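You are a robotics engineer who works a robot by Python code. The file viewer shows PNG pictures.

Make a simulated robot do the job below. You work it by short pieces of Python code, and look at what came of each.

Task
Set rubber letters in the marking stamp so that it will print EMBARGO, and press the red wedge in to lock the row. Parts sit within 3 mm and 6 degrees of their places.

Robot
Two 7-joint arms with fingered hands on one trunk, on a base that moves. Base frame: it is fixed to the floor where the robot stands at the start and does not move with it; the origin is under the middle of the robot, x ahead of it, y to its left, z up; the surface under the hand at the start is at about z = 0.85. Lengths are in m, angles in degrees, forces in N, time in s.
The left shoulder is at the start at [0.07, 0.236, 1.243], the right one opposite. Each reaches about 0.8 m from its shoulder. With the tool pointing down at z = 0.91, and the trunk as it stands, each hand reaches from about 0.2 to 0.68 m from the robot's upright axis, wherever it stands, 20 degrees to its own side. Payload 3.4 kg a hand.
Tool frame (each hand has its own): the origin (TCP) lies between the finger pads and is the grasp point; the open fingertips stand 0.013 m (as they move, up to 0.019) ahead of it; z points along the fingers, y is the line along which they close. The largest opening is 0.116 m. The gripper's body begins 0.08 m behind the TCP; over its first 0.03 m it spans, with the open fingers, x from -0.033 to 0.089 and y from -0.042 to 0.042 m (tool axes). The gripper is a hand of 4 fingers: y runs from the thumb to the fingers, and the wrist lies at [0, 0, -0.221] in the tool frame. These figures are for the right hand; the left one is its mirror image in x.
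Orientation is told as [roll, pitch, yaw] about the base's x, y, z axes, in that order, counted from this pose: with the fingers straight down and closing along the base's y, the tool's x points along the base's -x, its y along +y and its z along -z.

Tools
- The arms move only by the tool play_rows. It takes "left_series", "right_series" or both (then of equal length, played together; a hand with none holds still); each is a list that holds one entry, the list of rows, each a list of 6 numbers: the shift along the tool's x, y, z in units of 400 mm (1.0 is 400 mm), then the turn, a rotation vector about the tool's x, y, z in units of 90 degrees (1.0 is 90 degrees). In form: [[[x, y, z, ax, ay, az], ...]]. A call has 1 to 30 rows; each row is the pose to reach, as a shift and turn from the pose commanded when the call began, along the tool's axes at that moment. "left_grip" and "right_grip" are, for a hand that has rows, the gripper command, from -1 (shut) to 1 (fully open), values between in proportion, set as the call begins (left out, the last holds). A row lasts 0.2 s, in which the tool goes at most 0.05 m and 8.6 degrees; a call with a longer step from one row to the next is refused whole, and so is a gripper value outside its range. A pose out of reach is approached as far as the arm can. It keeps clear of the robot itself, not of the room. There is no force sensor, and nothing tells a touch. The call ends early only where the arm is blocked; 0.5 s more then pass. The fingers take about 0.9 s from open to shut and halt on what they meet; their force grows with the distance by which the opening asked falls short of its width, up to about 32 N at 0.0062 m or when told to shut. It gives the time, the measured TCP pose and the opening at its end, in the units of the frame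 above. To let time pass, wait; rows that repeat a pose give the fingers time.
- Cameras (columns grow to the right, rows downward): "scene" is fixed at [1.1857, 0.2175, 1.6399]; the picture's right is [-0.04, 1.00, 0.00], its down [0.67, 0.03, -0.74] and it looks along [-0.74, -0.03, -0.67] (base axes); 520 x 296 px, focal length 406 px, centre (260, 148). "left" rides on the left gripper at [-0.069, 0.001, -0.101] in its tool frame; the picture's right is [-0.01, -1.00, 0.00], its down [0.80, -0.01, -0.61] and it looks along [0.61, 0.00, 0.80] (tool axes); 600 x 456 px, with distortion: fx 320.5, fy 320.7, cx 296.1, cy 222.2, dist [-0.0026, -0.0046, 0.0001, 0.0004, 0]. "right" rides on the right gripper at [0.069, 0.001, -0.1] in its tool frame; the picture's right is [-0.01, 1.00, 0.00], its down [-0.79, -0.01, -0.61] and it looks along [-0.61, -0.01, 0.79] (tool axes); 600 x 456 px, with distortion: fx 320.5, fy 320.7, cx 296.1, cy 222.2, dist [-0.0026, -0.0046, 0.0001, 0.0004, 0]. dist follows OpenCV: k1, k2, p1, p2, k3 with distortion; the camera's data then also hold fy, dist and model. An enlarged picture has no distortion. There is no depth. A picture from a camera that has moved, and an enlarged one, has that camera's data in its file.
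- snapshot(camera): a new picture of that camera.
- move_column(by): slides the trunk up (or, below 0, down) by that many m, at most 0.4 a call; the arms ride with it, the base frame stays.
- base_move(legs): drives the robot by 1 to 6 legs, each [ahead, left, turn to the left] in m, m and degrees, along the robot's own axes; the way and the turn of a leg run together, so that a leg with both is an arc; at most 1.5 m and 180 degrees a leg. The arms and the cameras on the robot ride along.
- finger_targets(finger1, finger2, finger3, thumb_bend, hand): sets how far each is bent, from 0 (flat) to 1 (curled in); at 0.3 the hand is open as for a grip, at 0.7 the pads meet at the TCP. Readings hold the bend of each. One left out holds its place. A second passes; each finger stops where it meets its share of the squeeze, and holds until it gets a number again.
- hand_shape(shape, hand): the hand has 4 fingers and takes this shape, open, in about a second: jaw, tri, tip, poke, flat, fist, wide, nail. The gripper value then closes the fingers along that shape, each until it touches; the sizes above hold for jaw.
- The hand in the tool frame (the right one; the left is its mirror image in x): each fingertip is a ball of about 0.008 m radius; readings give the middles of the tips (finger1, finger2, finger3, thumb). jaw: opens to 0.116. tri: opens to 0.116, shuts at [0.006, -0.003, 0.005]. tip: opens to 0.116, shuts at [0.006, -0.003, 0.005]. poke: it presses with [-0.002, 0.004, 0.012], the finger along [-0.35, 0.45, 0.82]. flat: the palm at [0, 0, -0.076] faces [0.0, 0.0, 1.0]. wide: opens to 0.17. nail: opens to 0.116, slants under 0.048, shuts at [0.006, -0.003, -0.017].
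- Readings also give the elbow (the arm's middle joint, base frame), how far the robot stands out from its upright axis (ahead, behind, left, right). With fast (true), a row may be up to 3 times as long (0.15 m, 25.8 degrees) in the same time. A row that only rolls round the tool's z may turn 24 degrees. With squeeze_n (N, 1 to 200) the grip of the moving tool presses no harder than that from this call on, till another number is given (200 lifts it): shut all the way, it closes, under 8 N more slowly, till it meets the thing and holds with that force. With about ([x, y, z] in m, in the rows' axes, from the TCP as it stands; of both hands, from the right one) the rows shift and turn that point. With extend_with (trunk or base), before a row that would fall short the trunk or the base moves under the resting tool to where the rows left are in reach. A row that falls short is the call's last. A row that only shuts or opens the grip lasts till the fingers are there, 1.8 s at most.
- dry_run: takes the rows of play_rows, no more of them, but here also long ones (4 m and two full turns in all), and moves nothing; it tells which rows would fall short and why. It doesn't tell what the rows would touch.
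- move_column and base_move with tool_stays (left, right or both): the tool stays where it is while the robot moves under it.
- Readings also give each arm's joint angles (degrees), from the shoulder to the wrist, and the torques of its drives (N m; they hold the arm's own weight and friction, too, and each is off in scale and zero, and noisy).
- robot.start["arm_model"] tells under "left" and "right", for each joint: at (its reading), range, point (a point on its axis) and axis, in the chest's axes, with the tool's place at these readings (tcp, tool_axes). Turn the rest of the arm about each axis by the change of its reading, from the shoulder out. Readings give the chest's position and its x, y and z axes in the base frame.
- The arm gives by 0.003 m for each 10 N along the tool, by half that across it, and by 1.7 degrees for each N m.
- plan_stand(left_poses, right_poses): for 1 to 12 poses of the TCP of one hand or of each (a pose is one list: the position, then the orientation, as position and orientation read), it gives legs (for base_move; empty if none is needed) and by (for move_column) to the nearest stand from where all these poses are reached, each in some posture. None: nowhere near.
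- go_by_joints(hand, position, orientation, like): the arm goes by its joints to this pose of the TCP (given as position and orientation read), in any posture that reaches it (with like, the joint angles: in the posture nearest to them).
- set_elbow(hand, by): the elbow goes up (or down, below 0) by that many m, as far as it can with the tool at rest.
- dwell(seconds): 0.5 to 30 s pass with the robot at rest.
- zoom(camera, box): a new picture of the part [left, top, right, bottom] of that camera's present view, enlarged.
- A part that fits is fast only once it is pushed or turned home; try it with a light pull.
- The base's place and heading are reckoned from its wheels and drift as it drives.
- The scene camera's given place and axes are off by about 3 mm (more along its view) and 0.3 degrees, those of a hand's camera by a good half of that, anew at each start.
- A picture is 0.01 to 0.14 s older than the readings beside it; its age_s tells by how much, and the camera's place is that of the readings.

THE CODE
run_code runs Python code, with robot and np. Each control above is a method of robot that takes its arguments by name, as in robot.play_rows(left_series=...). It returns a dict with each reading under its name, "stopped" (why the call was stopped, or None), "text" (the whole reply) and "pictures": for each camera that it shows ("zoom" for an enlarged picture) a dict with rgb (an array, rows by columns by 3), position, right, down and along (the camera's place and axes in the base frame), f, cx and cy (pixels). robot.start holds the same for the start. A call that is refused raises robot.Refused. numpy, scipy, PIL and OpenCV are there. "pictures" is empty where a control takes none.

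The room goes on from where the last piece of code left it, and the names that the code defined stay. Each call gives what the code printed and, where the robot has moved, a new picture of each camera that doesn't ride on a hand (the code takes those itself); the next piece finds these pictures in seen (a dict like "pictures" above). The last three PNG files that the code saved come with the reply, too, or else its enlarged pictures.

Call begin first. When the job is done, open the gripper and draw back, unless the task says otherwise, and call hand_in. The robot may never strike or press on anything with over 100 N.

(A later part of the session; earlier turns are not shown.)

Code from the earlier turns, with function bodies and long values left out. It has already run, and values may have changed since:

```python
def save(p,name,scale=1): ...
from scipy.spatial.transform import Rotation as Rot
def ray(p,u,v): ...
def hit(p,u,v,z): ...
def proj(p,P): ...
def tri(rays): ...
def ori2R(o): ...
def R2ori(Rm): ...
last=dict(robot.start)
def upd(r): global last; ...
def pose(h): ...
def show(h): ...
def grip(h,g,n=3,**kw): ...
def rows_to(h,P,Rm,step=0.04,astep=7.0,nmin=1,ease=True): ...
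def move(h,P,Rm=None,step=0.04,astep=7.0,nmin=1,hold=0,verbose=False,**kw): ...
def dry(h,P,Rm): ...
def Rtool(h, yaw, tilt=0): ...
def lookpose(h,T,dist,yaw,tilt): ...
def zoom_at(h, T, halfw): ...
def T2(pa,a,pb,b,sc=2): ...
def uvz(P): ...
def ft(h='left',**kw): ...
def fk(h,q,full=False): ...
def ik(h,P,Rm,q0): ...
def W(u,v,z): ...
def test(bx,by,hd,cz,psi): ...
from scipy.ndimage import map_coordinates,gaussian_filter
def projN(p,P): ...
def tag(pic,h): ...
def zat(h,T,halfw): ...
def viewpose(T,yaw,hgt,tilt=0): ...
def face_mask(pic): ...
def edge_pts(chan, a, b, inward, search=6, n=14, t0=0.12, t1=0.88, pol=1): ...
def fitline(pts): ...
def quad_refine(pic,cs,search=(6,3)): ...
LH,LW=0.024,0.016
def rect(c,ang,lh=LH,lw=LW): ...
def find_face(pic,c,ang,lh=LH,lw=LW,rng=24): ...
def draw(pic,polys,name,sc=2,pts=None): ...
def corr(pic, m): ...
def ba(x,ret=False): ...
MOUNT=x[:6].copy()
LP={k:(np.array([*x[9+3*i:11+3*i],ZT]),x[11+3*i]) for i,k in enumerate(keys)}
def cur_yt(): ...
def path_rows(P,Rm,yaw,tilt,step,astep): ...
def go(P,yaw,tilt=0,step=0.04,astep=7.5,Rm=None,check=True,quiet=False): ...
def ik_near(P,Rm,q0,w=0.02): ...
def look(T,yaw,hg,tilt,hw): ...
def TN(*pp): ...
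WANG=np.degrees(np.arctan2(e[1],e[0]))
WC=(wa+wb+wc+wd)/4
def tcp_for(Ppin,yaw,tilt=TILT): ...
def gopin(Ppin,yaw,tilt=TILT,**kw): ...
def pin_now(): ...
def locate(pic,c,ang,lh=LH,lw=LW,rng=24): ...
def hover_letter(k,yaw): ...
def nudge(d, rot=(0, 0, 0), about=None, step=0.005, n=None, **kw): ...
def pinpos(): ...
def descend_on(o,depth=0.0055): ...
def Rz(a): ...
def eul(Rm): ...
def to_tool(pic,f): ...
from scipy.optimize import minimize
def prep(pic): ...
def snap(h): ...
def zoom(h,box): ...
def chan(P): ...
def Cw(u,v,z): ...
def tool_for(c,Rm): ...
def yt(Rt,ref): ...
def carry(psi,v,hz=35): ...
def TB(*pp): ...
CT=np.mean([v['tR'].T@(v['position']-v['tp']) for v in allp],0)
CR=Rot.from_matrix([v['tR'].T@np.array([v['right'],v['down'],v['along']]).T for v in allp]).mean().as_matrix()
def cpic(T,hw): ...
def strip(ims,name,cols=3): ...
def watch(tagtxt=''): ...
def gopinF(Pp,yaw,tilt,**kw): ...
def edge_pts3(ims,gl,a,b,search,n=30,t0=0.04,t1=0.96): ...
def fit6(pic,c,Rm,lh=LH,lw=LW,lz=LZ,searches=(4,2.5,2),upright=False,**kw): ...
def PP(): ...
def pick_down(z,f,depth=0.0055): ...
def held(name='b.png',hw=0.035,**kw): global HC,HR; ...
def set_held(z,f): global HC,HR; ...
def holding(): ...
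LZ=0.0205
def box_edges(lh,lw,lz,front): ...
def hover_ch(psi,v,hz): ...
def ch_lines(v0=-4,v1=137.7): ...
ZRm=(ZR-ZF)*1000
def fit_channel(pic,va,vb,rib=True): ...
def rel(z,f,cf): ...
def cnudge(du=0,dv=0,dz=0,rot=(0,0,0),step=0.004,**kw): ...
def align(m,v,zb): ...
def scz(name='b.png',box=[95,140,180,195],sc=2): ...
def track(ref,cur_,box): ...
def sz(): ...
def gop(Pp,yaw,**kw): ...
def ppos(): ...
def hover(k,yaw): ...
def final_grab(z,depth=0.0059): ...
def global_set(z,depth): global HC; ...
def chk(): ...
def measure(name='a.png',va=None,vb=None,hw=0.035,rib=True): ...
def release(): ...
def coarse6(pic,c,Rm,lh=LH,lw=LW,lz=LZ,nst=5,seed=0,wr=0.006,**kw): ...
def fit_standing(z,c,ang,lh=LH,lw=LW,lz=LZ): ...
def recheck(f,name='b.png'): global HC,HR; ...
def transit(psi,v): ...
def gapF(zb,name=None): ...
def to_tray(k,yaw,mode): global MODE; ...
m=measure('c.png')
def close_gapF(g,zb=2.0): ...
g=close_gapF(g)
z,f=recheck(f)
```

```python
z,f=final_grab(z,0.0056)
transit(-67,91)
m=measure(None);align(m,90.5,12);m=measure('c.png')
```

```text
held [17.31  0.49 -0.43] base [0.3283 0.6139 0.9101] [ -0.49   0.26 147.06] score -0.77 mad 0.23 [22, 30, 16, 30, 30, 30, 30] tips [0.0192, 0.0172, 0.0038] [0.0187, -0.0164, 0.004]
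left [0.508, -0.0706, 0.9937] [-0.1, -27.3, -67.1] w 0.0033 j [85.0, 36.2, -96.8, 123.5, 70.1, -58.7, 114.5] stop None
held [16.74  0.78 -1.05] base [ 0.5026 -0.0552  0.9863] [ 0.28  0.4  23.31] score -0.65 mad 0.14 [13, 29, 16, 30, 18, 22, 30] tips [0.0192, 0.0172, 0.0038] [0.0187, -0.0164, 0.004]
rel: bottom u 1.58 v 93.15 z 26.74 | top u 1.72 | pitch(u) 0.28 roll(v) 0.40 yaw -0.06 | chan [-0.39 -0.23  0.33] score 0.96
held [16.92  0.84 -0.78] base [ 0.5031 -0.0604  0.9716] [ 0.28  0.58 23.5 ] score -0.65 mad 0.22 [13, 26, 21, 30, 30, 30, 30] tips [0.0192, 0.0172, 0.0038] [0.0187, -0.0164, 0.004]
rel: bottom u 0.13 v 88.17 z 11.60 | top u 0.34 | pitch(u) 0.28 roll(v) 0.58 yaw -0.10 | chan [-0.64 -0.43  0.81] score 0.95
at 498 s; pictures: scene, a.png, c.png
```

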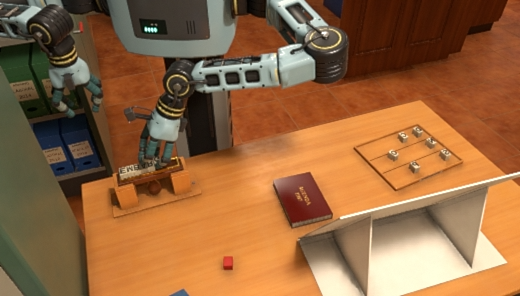

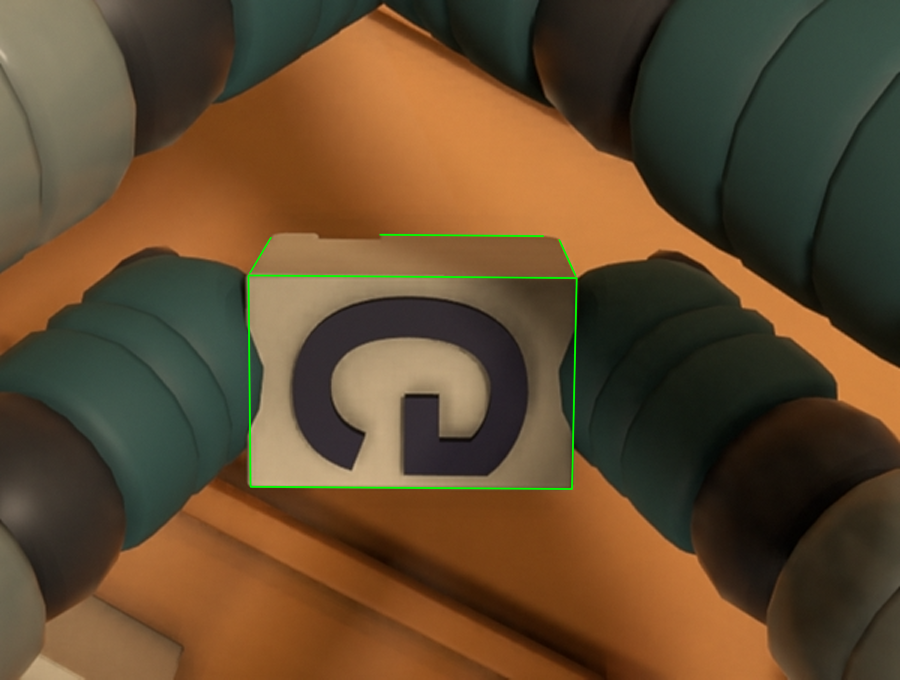

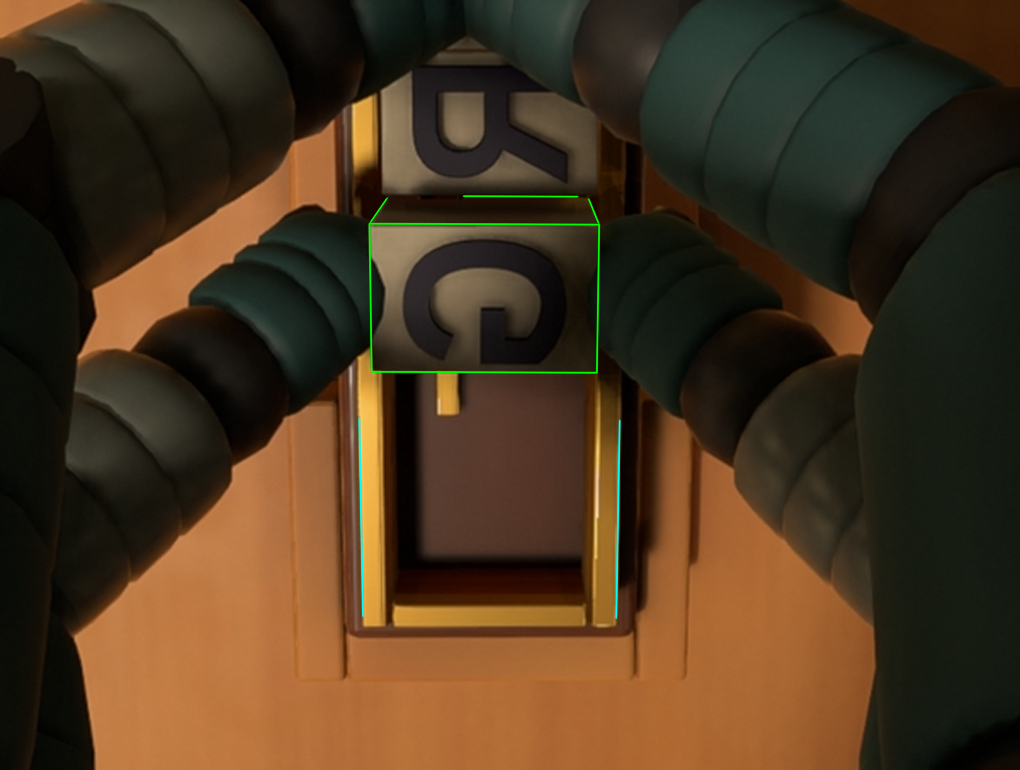

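```python
cnudge(-0.1,0.8,0);cnudge(0,0,2.0-m['b'][2],step=0.002)
g=gapF(2.0,'c.png');assert 0.3<g<5
g=close_gapF(g);scz();
```

```text
gap 2.43 rows 229 262 261
gap 0.24 rows 254 261 261
gap 0.16 rows 255 261 261
at 504 s; pictures: scene, c.png, a.png, b.png
```

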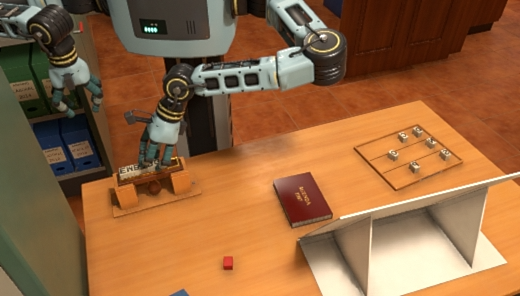

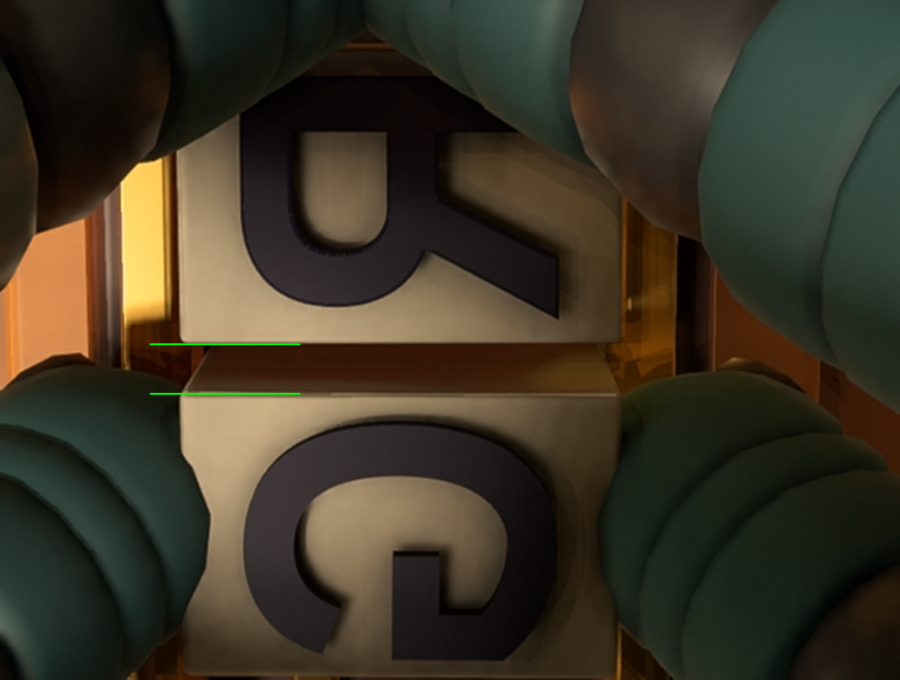

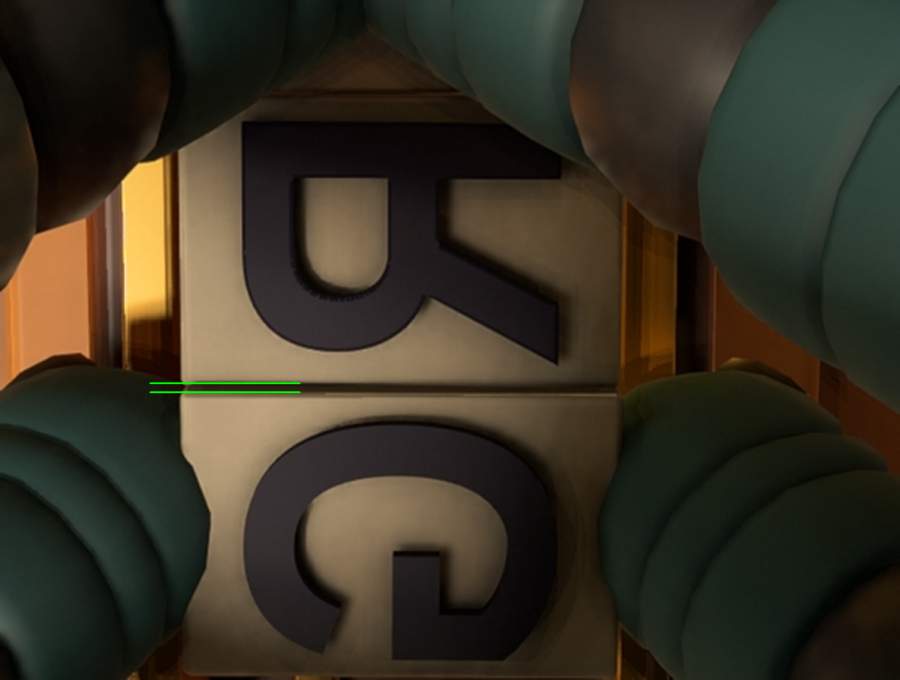

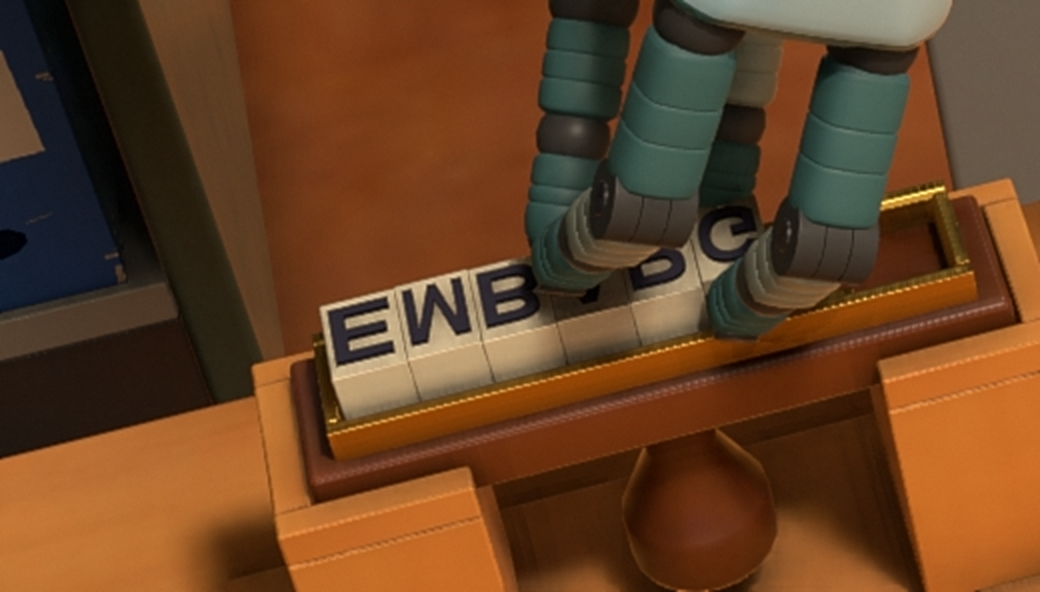

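```python
release()
scz('c.png')
z,f=to_tray('O',-49.7,'F')
pick_down(z,f);z,f=recheck(f)
```

```text
left [0.3599, 0.5384, 0.911] [-0.4, -27.7, -49.5] w 0.034 j [84.9, 117.7, -112.7, 84.8, 126.3, -64.1, -8.3] stop None
upright [0.3504 0.5498 0.8763] [ 0.    0.   40.46] score -0.87 mad 0.28 [30, 30, 30, 30, 30, 24, 25]
shift [-0.3498 -0.0526  0.8524] 0.1523190496725917
corr [ -1.   0. -28.] yaw 0.1
upright [0.3504 0.5505 0.8755] [ 0.    0.   40.33] score -0.91 mad 0.25 [30, 30, 30, 30, 30, 28, 30]
offset in base [0.3 0.4 5.2]
at 519 s; pictures: scene, c.png, a.png, b.png
```

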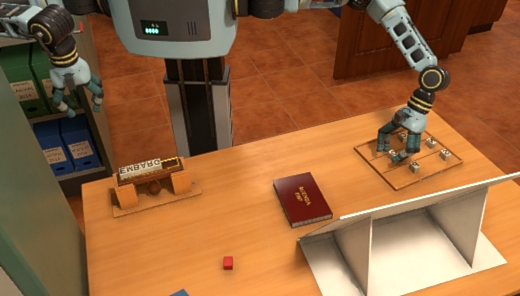

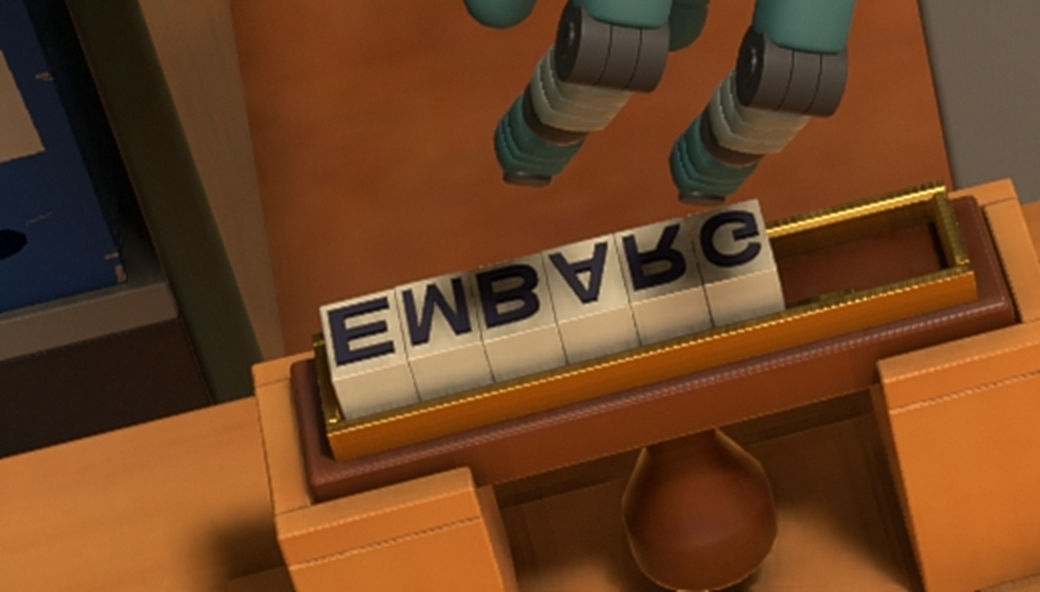

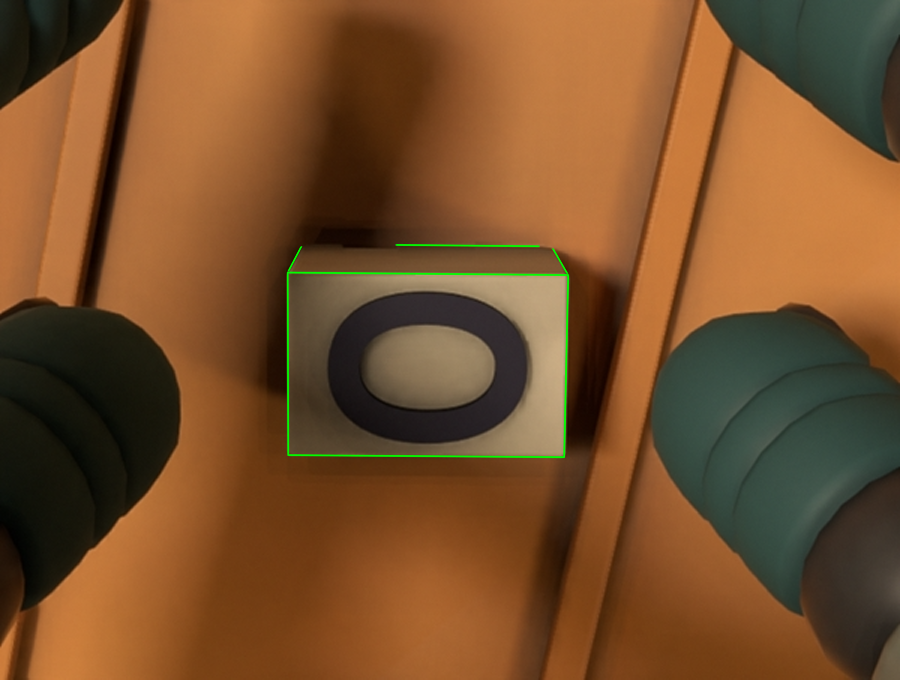

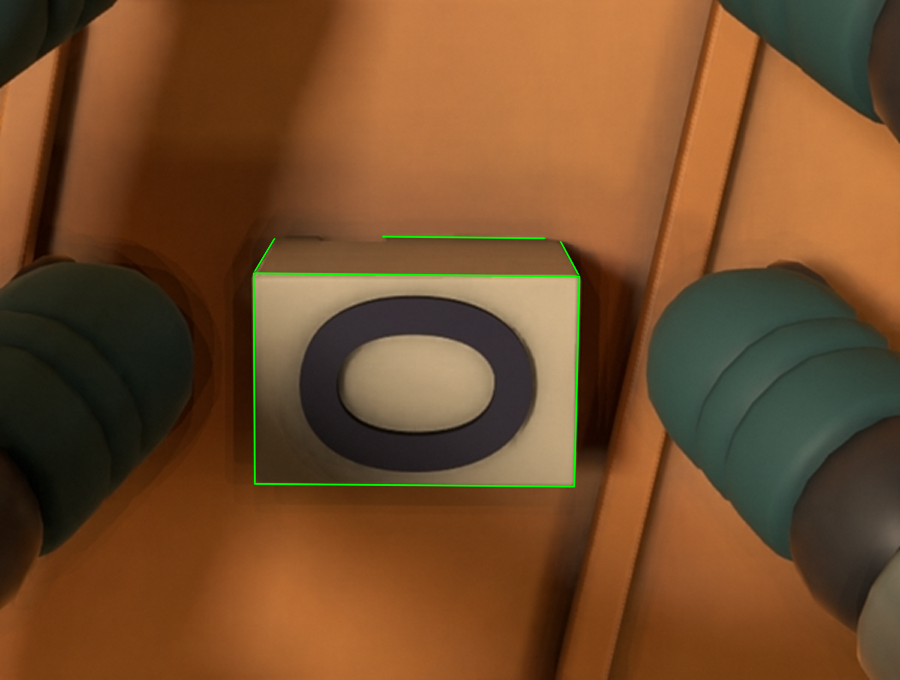

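```python
def fit_channel(pic,va,vb,rib=True):
    im=pic['rgb'].astype(float);ch=gaussian_filter(np.log(im[...,1]+8)*40,0.7);H_,W_=ch.shape
    lines=[(-16.5,ZRm,1),(16.5,ZRm,-1)]+([(4.15,2,1),(7.05,2,-1)] if rib else [])
    vs=np.linspace(va,vb,40)
    def uvp(u,zz,x,v): return projN(pic,np.array([Cw(u+x[0]+x[1]*(a-va)/50,a,zz+x[2]) for a in v]))
    def samp(P): return map_coordinates(ch,[P[:,1]-.5,P[:,0]-.5],order=1,mode='nearest')
    ok=[]
    for u,zz,pl in lines:
        P=uvp(u,zz,[0,0,0],vs);ok.append(vs[(P[:,1]>3)&(P[:,1]<H_-3)&(P[:,0]>3)&(P[:,0]<W_-3)&((vs<110)|(zz>3))&(vs<137)])
    def score(x,e):
        return sum(np.sum(np.tanh(pl*(samp(uvp(u+e,zz,x,v))-samp(uvp(u-e,zz,x,v)))/15)) for (u,zz,pl),v in zip(lines,ok) if len(v))/sum(map(len,ok))
    best=max(((score([du,-0.35,0.6],0.35),du) for du in np.arange(-3.5,3.6,0.15)))
    r=minimize(lambda x:-score(x,0.25)+0.3*(x[1]+0.35)**2+0.01*(x[2]-0.6)**2,[best[1],-.35,.6],method='Nelder-Mead',options=dict(initial_simplex=np.array([best[1],-.35,.6])+np.vstack([np.zeros(3),np.eye(3)*0.3]),xatol=.01,fatol=1e-4))
    x=r.x
    return dict(x=x,va=va,score=-r.fun,L=[uvp(u,zz,x,[v[0],v[-1]]) for (u,zz,pl),v in zip(lines,ok) if len(v)])
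z,f=final_grab(z,0.0056)
transit(-67,107)
m=measure('b.png',va=124,vb=136,rib=False);align(m,107,12);m=measure('c.png',va=121,vb=136,rib=False)
```

```text
held [16.94  0.5  -0.04] base [0.3508 0.5506 0.9091] [-0.07  0.48 40.59] score -0.77 mad 0.18 [14, 30, 16, 30, 30, 30, 30] tips [0.0188, 0.0169, 0.004] [0.0195, -0.0178, 0.0041]
left [0.5017, -0.0563, 0.993] [-0.4, -27.3, -67.4] w 0.0072 j [85.2, 39.9, -95.7, 126.3, 71.7, -59.3, 112.7] stop None
held [16.82  0.65 -0.16] base [ 0.4972 -0.0414  0.9853] [ 0.4   0.45 23.08] score -0.68 mad 0.27 [14, 23, 15, 30, 30, 30, 30] tips [0.0188, 0.0169, 0.004] [0.0195, -0.0178, 0.0041]
rel: bottom u 2.23 v 107.95 z 24.76 | top u 2.39 | pitch(u) 0.40 roll(v) 0.45 yaw -0.43 | chan [-0.56 -0.36  1.39] score 0.79
held [16.96  0.72  0.07] base [ 0.4959 -0.0443  0.9719] [ 0.41  0.65 23.01] score -0.66 mad 0.22 [13, 24, 15, 30, 30, 30, 30] tips [0.0188, 0.0169, 0.004] [0.0195, -0.0178, 0.0041]
rel: bottom u -0.19 v 105.87 z 11.89 | top u 0.04 | pitch(u) 0.41 roll(v) 0.65 yaw -0.47 | chan [-0.59 -0.34  0.79] score 0.96
at 551 s; pictures: scene, a.png, b.png, c.png
```

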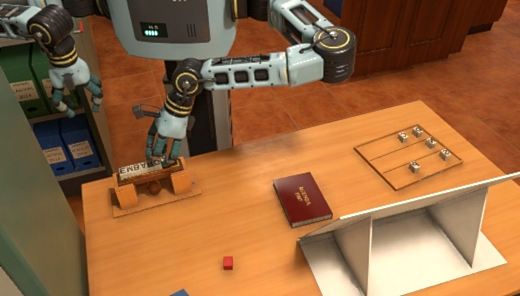

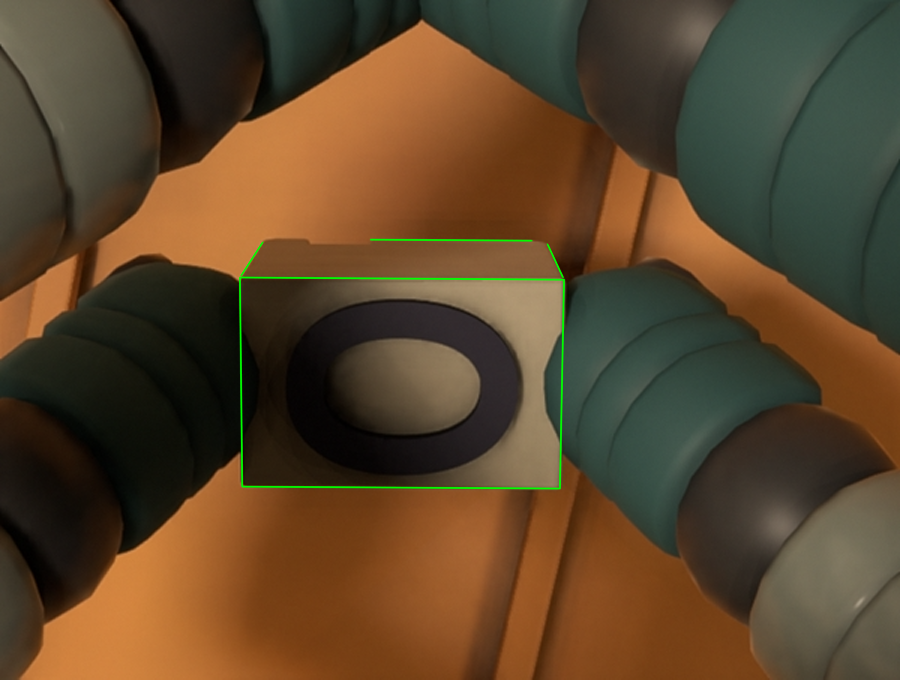

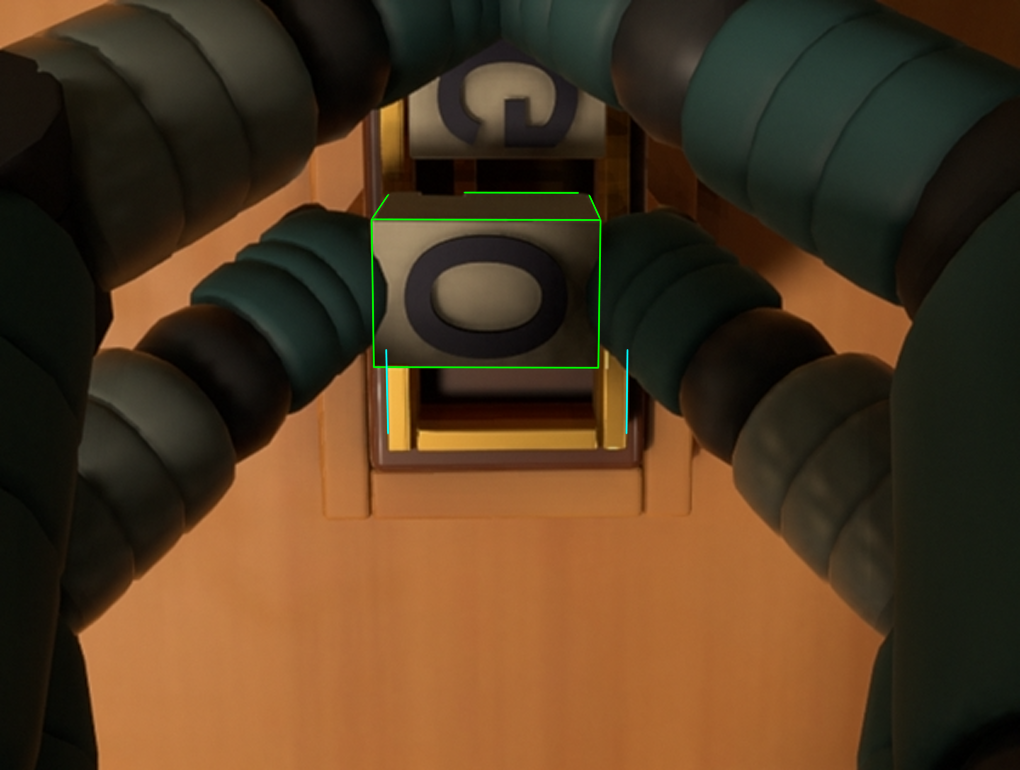

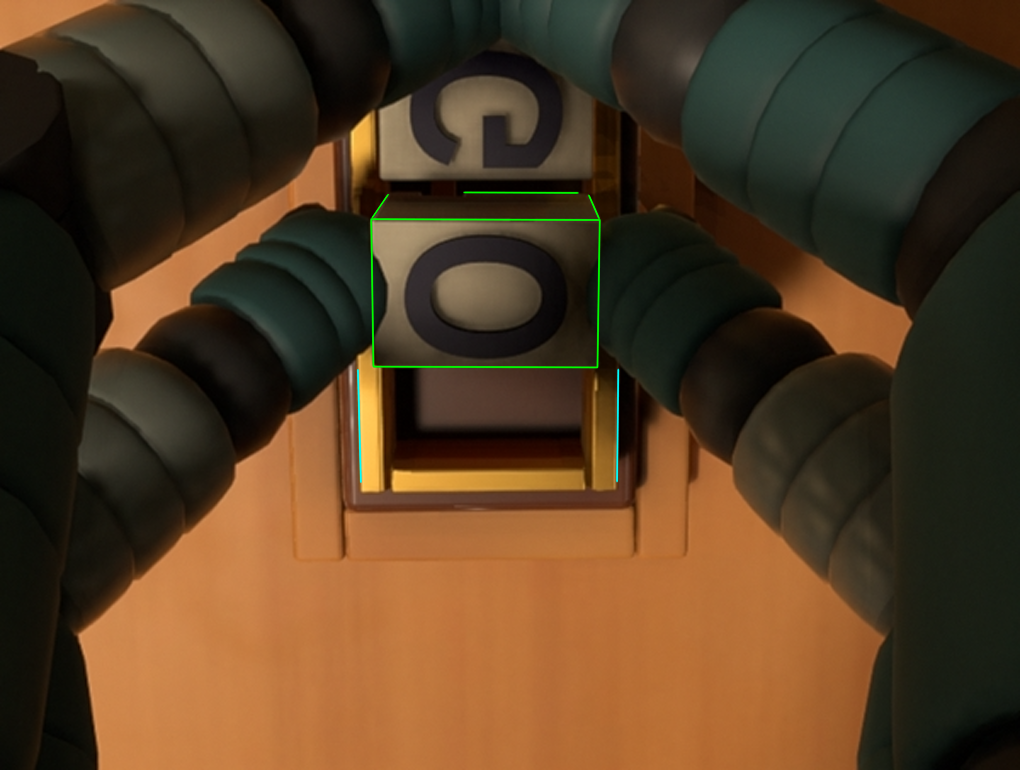

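```python
cnudge(0,0,0,[0,0,0.4]);cnudge(0,0,2.0-m['b'][2],step=0.002)
g=gapF(2.0,None);assert 0.3<g<5
g=close_gapF(g);release()
scz('b.png')
# straight-down view of the free end
P,Rm=lookpose('left',Cw(0,118,10),0.17,-67,37);go(P,-67,37);upd(robot.dwell(seconds=0.5));print(ppos())
zg=cpic(Cw(0,118,10),0.035);save(zg,'c.png',2);print(chan(zg['position']))
```

```text
gap 1.97 rows 228 255 255
gap 1.04 rows 239 255 255
gap 0.61 rows 244 255 255
gap 0.27 rows 249 256 255
[ 0.4874 -0.0285  0.982 ]
[ -1.7114 116.0748 181.6279]
at 569 s; pictures: scene, a.png, b.png, c.png
```

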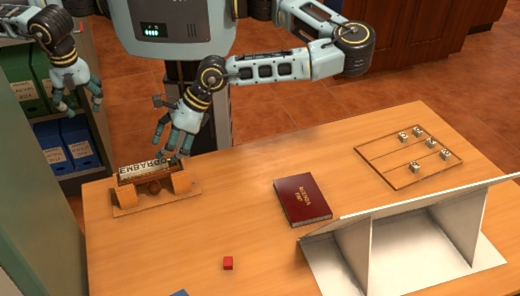

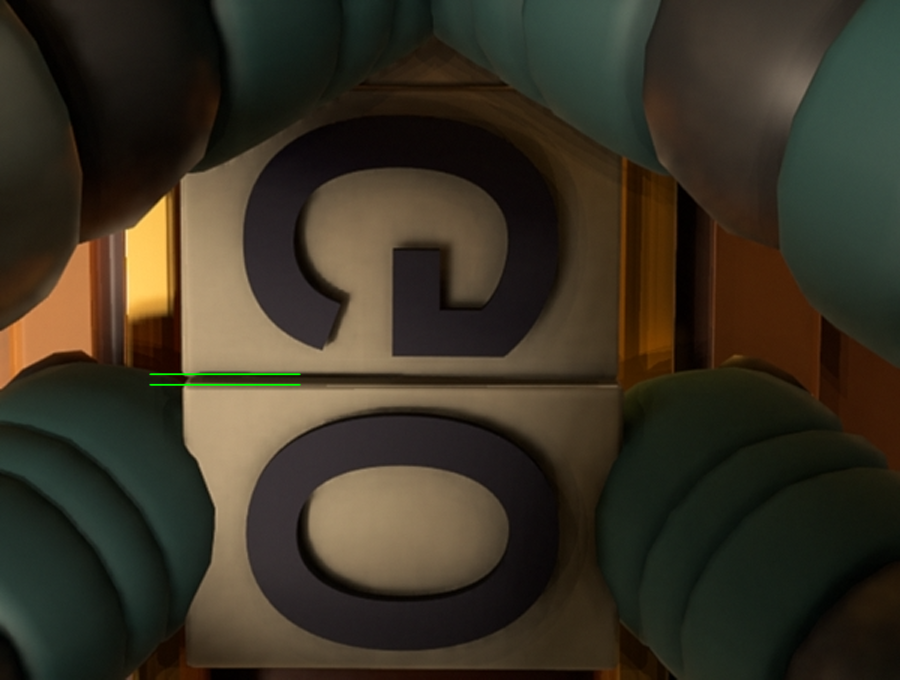

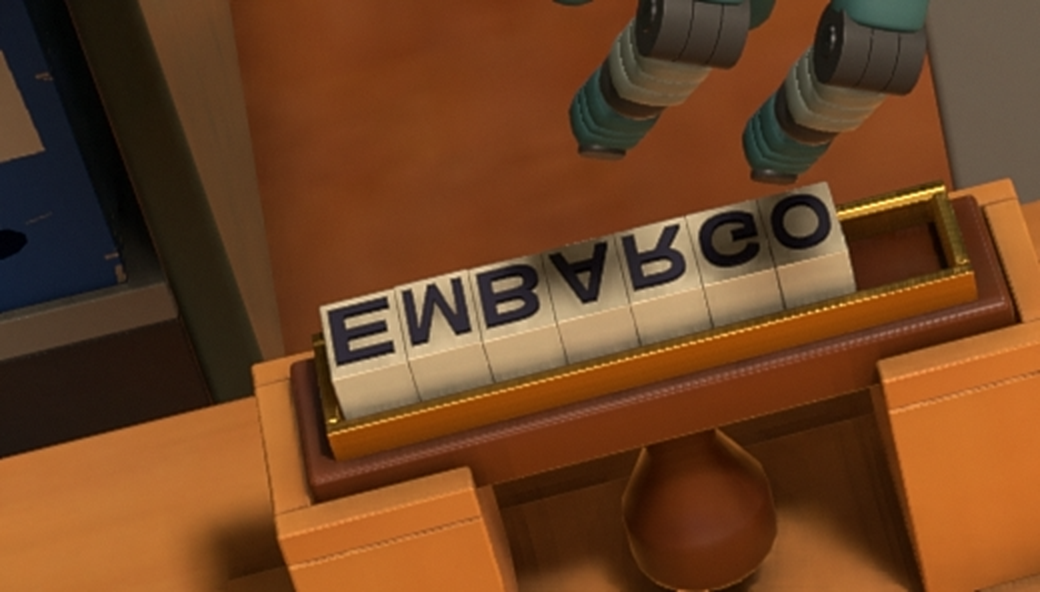

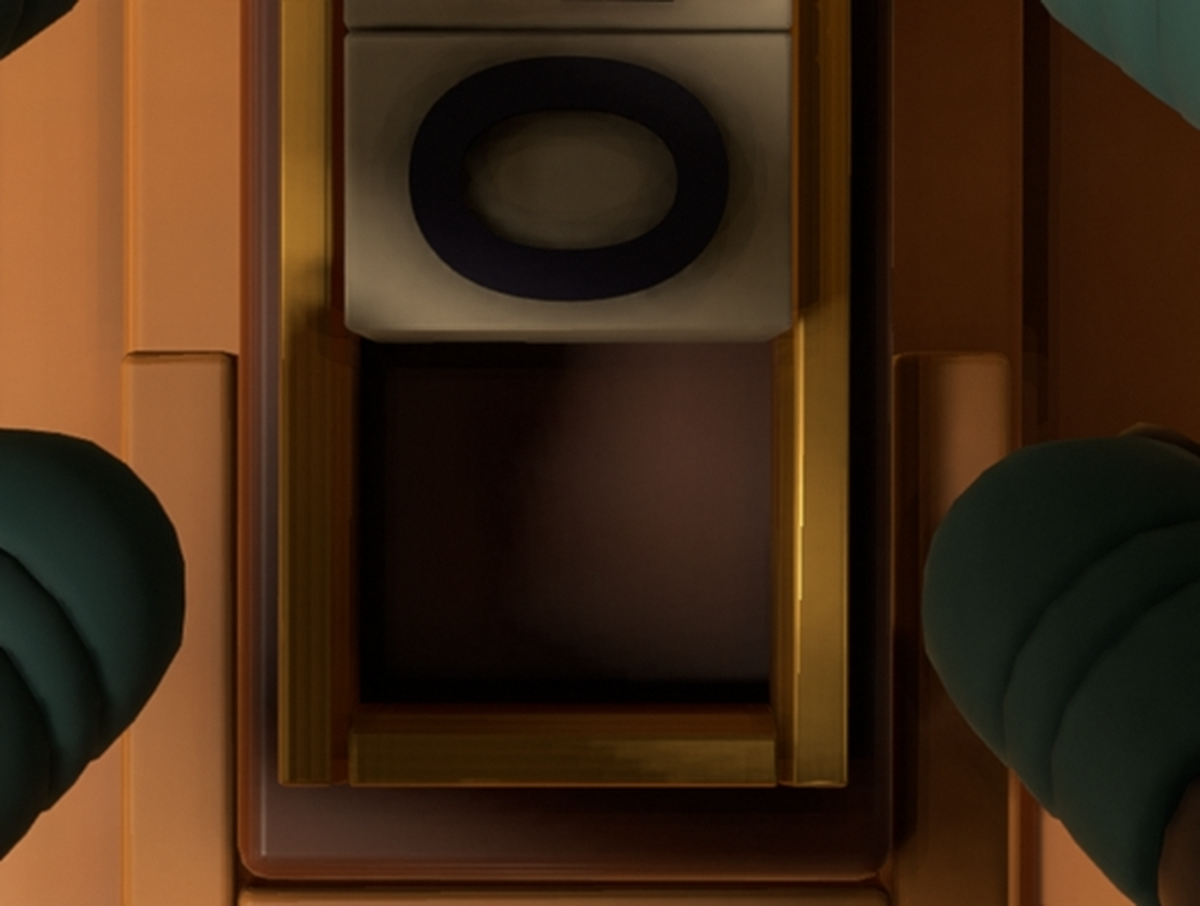

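```python
def set_dims(lh,lw,lz):
    global LH,LW,LZ
    LH,LW,LZ=lh,lw,lz
    for fn in (coarse6,fit6,fit_standing):
        fn.__defaults__=(lh,lw,lz)+fn.__defaults__[3:]
set_dims(0.0237,0.0202,0.0192)
LP['W']=(WC.copy(),WANG)
gop([0.49,-0.02,1.02],-67);gop([0.60,0.08,0.98],-80)
c=WC;gop(c+[0,0,0.07],-85.6);show('left');print(last['left_elbow'])
z,f=hover('W',-85.6);print(last['left_elbow'])
save(upd(robot.zoom(camera='scene',box=[190,130,400,290]))['pictures']['zoom'],'b.png',1.6)
```

```text
left [0.708, 0.1134, 0.9527] [-0.3, -28.3, -85.7] w 0.0347 j [78.4, 37.9, -87.9, 65.1, 109.6, -68.0, 24.7] stop None
[0.4204, 0.3305, 1.1925]
left [0.7083, 0.1128, 0.9061] [-0.1, -27.6, -85.7] w 0.0347 j [73.6, 35.1, -88.7, 60.3, 108.8, -64.0, 21.0] stop None
upright [0.706  0.1245 0.8675] [0.01 0.   4.56] score -0.63 mad 0.37 [13, 30, 6, 30, 30, 30, 30]
shift [-0.3164 -2.7837 -1.325 ] 0.1972175487672745
[0.4209, 0.319, 1.1784]
at 576 s; pictures: scene, a.png, b.png
```

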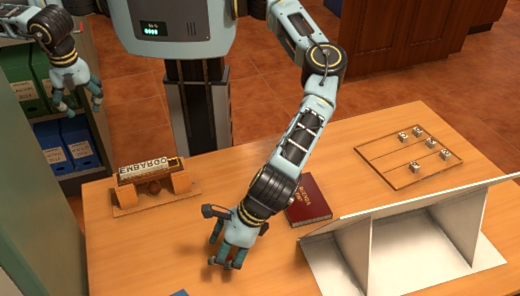

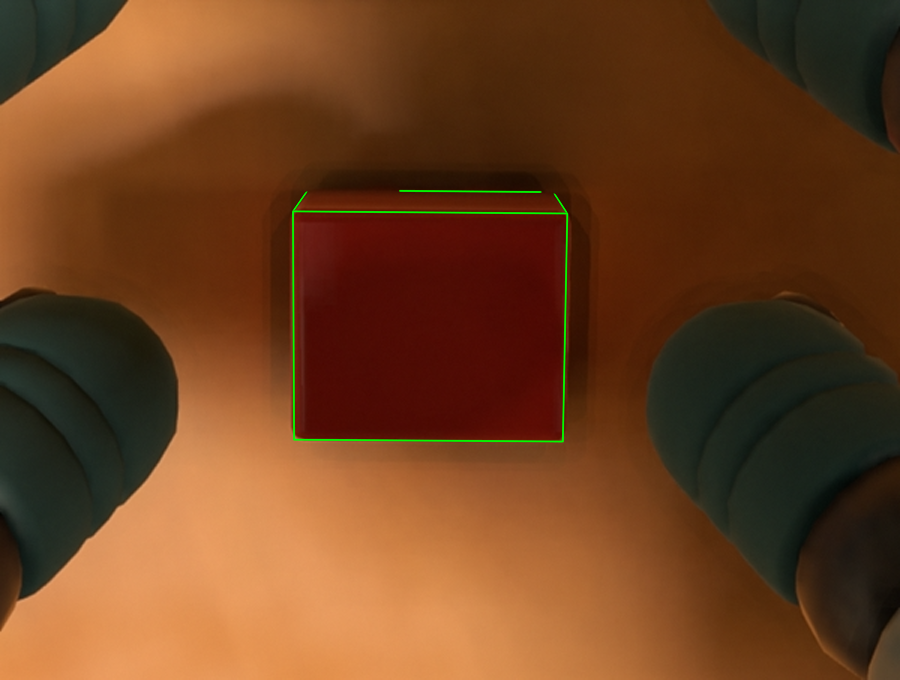

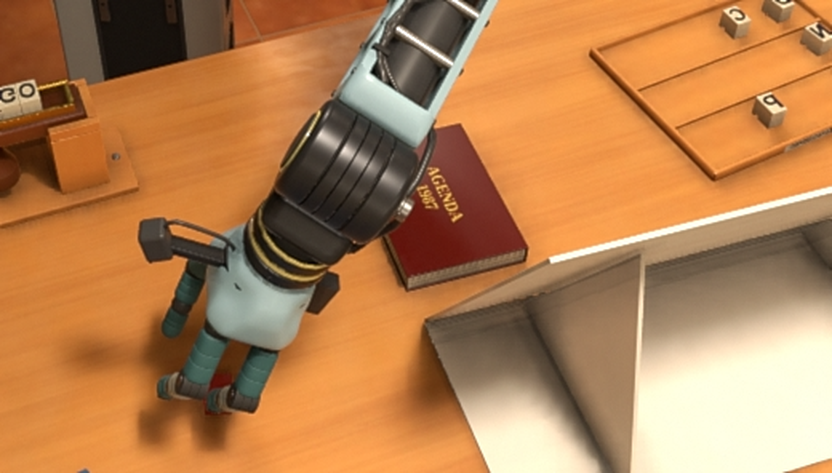

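```python
pick_down(z,f,0.0045);z,f=recheck(f)
z,f=final_grab(z,0.0046)
print(last['left_fingertips'],holding())
gop([0.62,0.09,0.905],-75,step=0.03);chk();gop([0.57,0.07,1.0],-67,step=0.03);chk()
hover_ch(-67,123,28)
z,f=held('b.png',lz=LZ);print(chan(f['c']))
z2=cpic(f['c'],0.05);save(z2,'c.png',2)
```

```text
corr [ -0.6  -1.4 -29.2] yaw 0.2
upright [0.7071 0.1256 0.8684] [-0.   0.   4.4] score -0.51 mad 0.36 [23, 0, 21, 30, 30, 30, 30]
offset in base [-0.1  0.5  4.5]
held [16.76  0.38  0.11] base [0.7061 0.127  0.9025] [0.7  1.09 4.74] score -0.70 mad 0.42 [17, 30, 18, 30, 23, 30, 30] tips [0.0183, 0.0169, 0.0044] [0.019, -0.0173, 0.0036]
[[-0.0184, 0.0047, 0.0042], [0.0183, 0.0169, 0.0044], [0.019, -0.0173, 0.0036], [-0.0188, -0.0052, 0.004]] True
left [0.4942, -0.041, 0.995] [0.8, -28.5, -67.8] w 0.0028 j [84.2, 44.3, -96.9, 130.4, 68.0, -58.0, 113.1] stop None
held [18.17  0.    1.44] base [ 0.489  -0.0278  0.9829] [-1.65 -1.96 22.78] score -0.66 mad 0.29 [20, 25, 16, 30, 30, 27, 30] tips [0.0183, 0.0169, 0.0044] [0.019, -0.0173, 0.0036]
[ -0.3005 123.6035  44.2309]
at 589 s; pictures: scene, a.png, b.png, c.png
```

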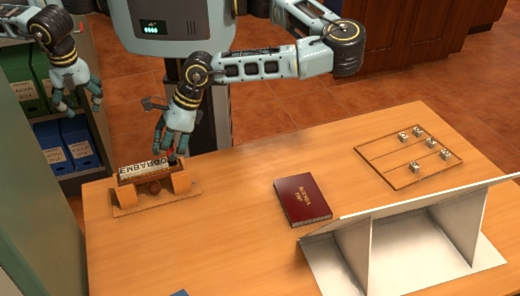

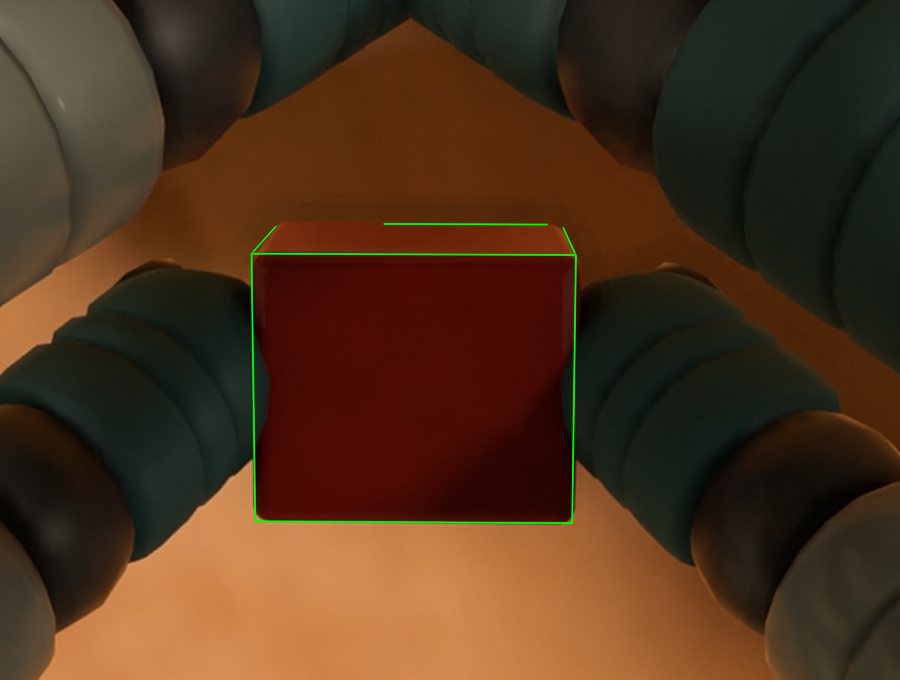

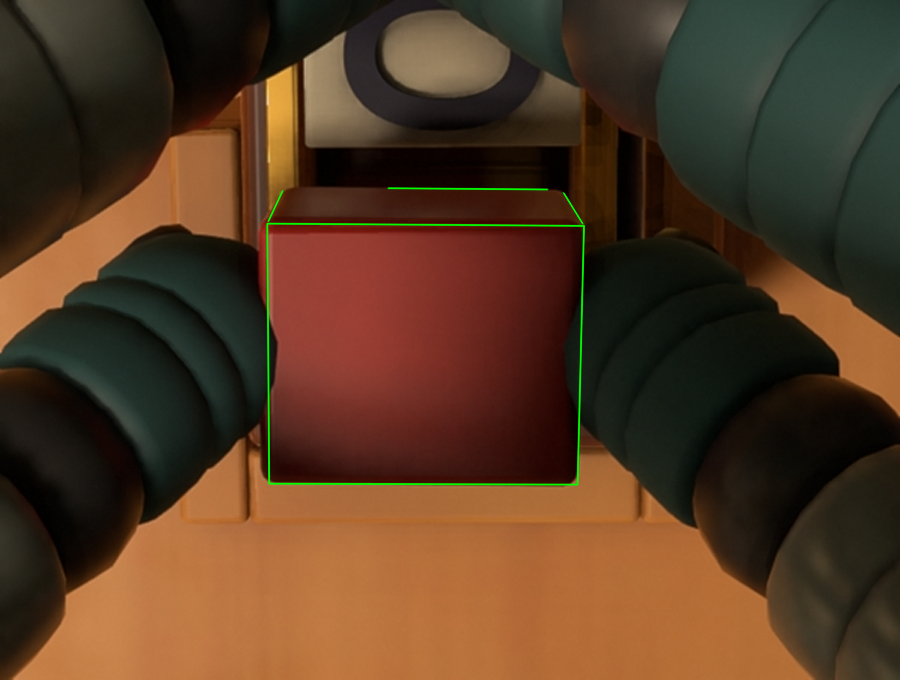

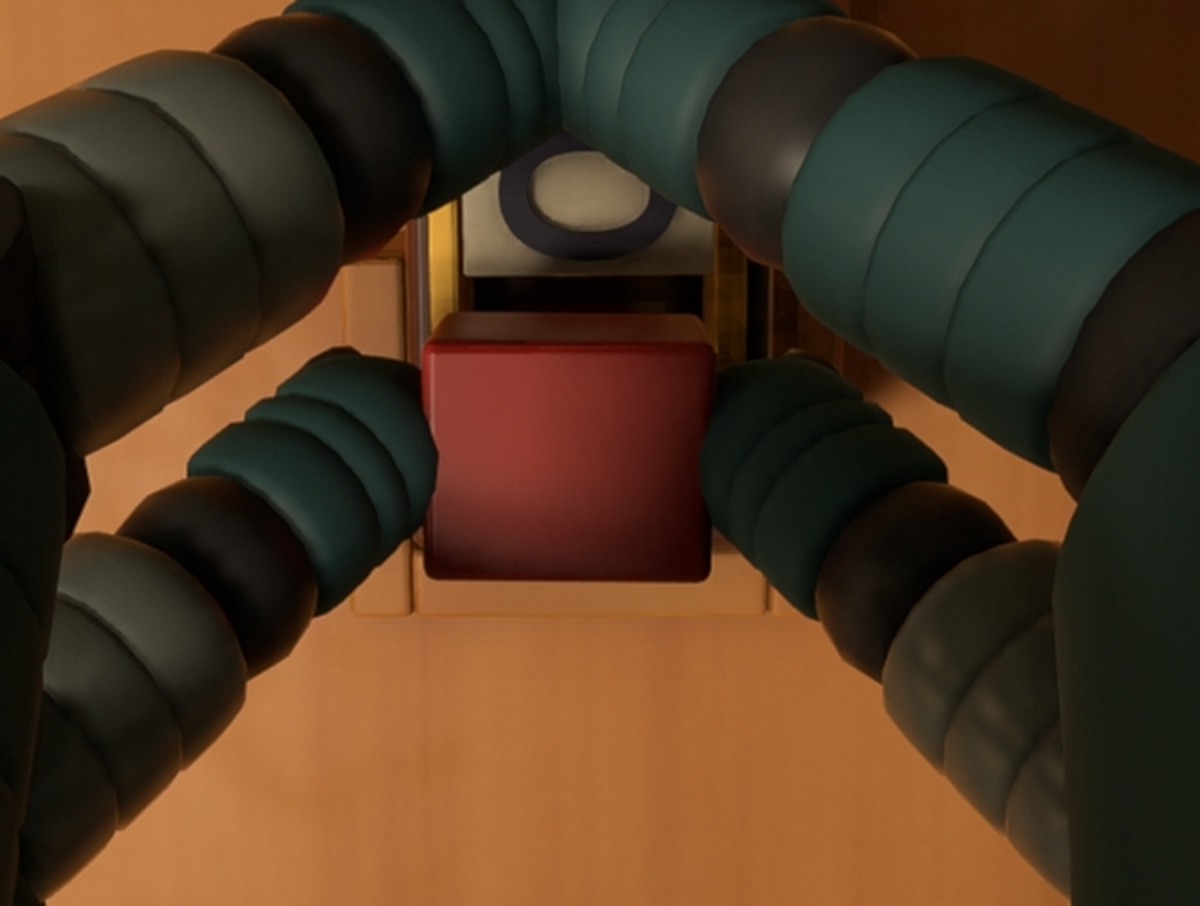

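```python
HC=np.array([16.8,0.4,0.0])/1000
HR=ori2R([-0.1,-27.7,-85.5]).T@Rz(4.5)
zc=cpic(ppos(),0.035);Rw=zc['tR']@HR;print(eul(Rz(23.45).T@Rw))
rv=Rot.from_matrix(Rz(23.45)@Rw.T).as_rotvec(degrees=True);b=chan(zc['tp']+zc['tR']@HC-Rw[:,2]*LZ);print(b)
nudge(np.array([0,0,(24-b[2])/1000]),rv,about=HC-HR[:,2]*LZ);upd(robot.dwell(seconds=0.5))
def wpic(name='a.png'):
    z=corr(tag(zoom('left',[296-70,240-53,296+70,240+53]),'left'),MOUNT);z['tR']=np.array([z['right'],z['down'],z['along']]).T@CR.T;z['tp']=z['position']-z['tR']@CT
    Rw=z['tR']@HR;c=z['tp']+z['tR']@HC;print('wedge bottom',chan(c-Rw[:,2]*LZ).round(2),eul(Rz(23.45).T@Rw).round(2))
    save(z,name,2);return z
zw=wpic();scz();
```

```text
[-0.8439 -0.8763 -0.7331]
[  0.3591 122.8048  26.9597]
wedge bottom [  0.64 122.79  24.34] [-0.03 -0.43 -0.18]
at 590 s; pictures: scene, a.png, b.png
```

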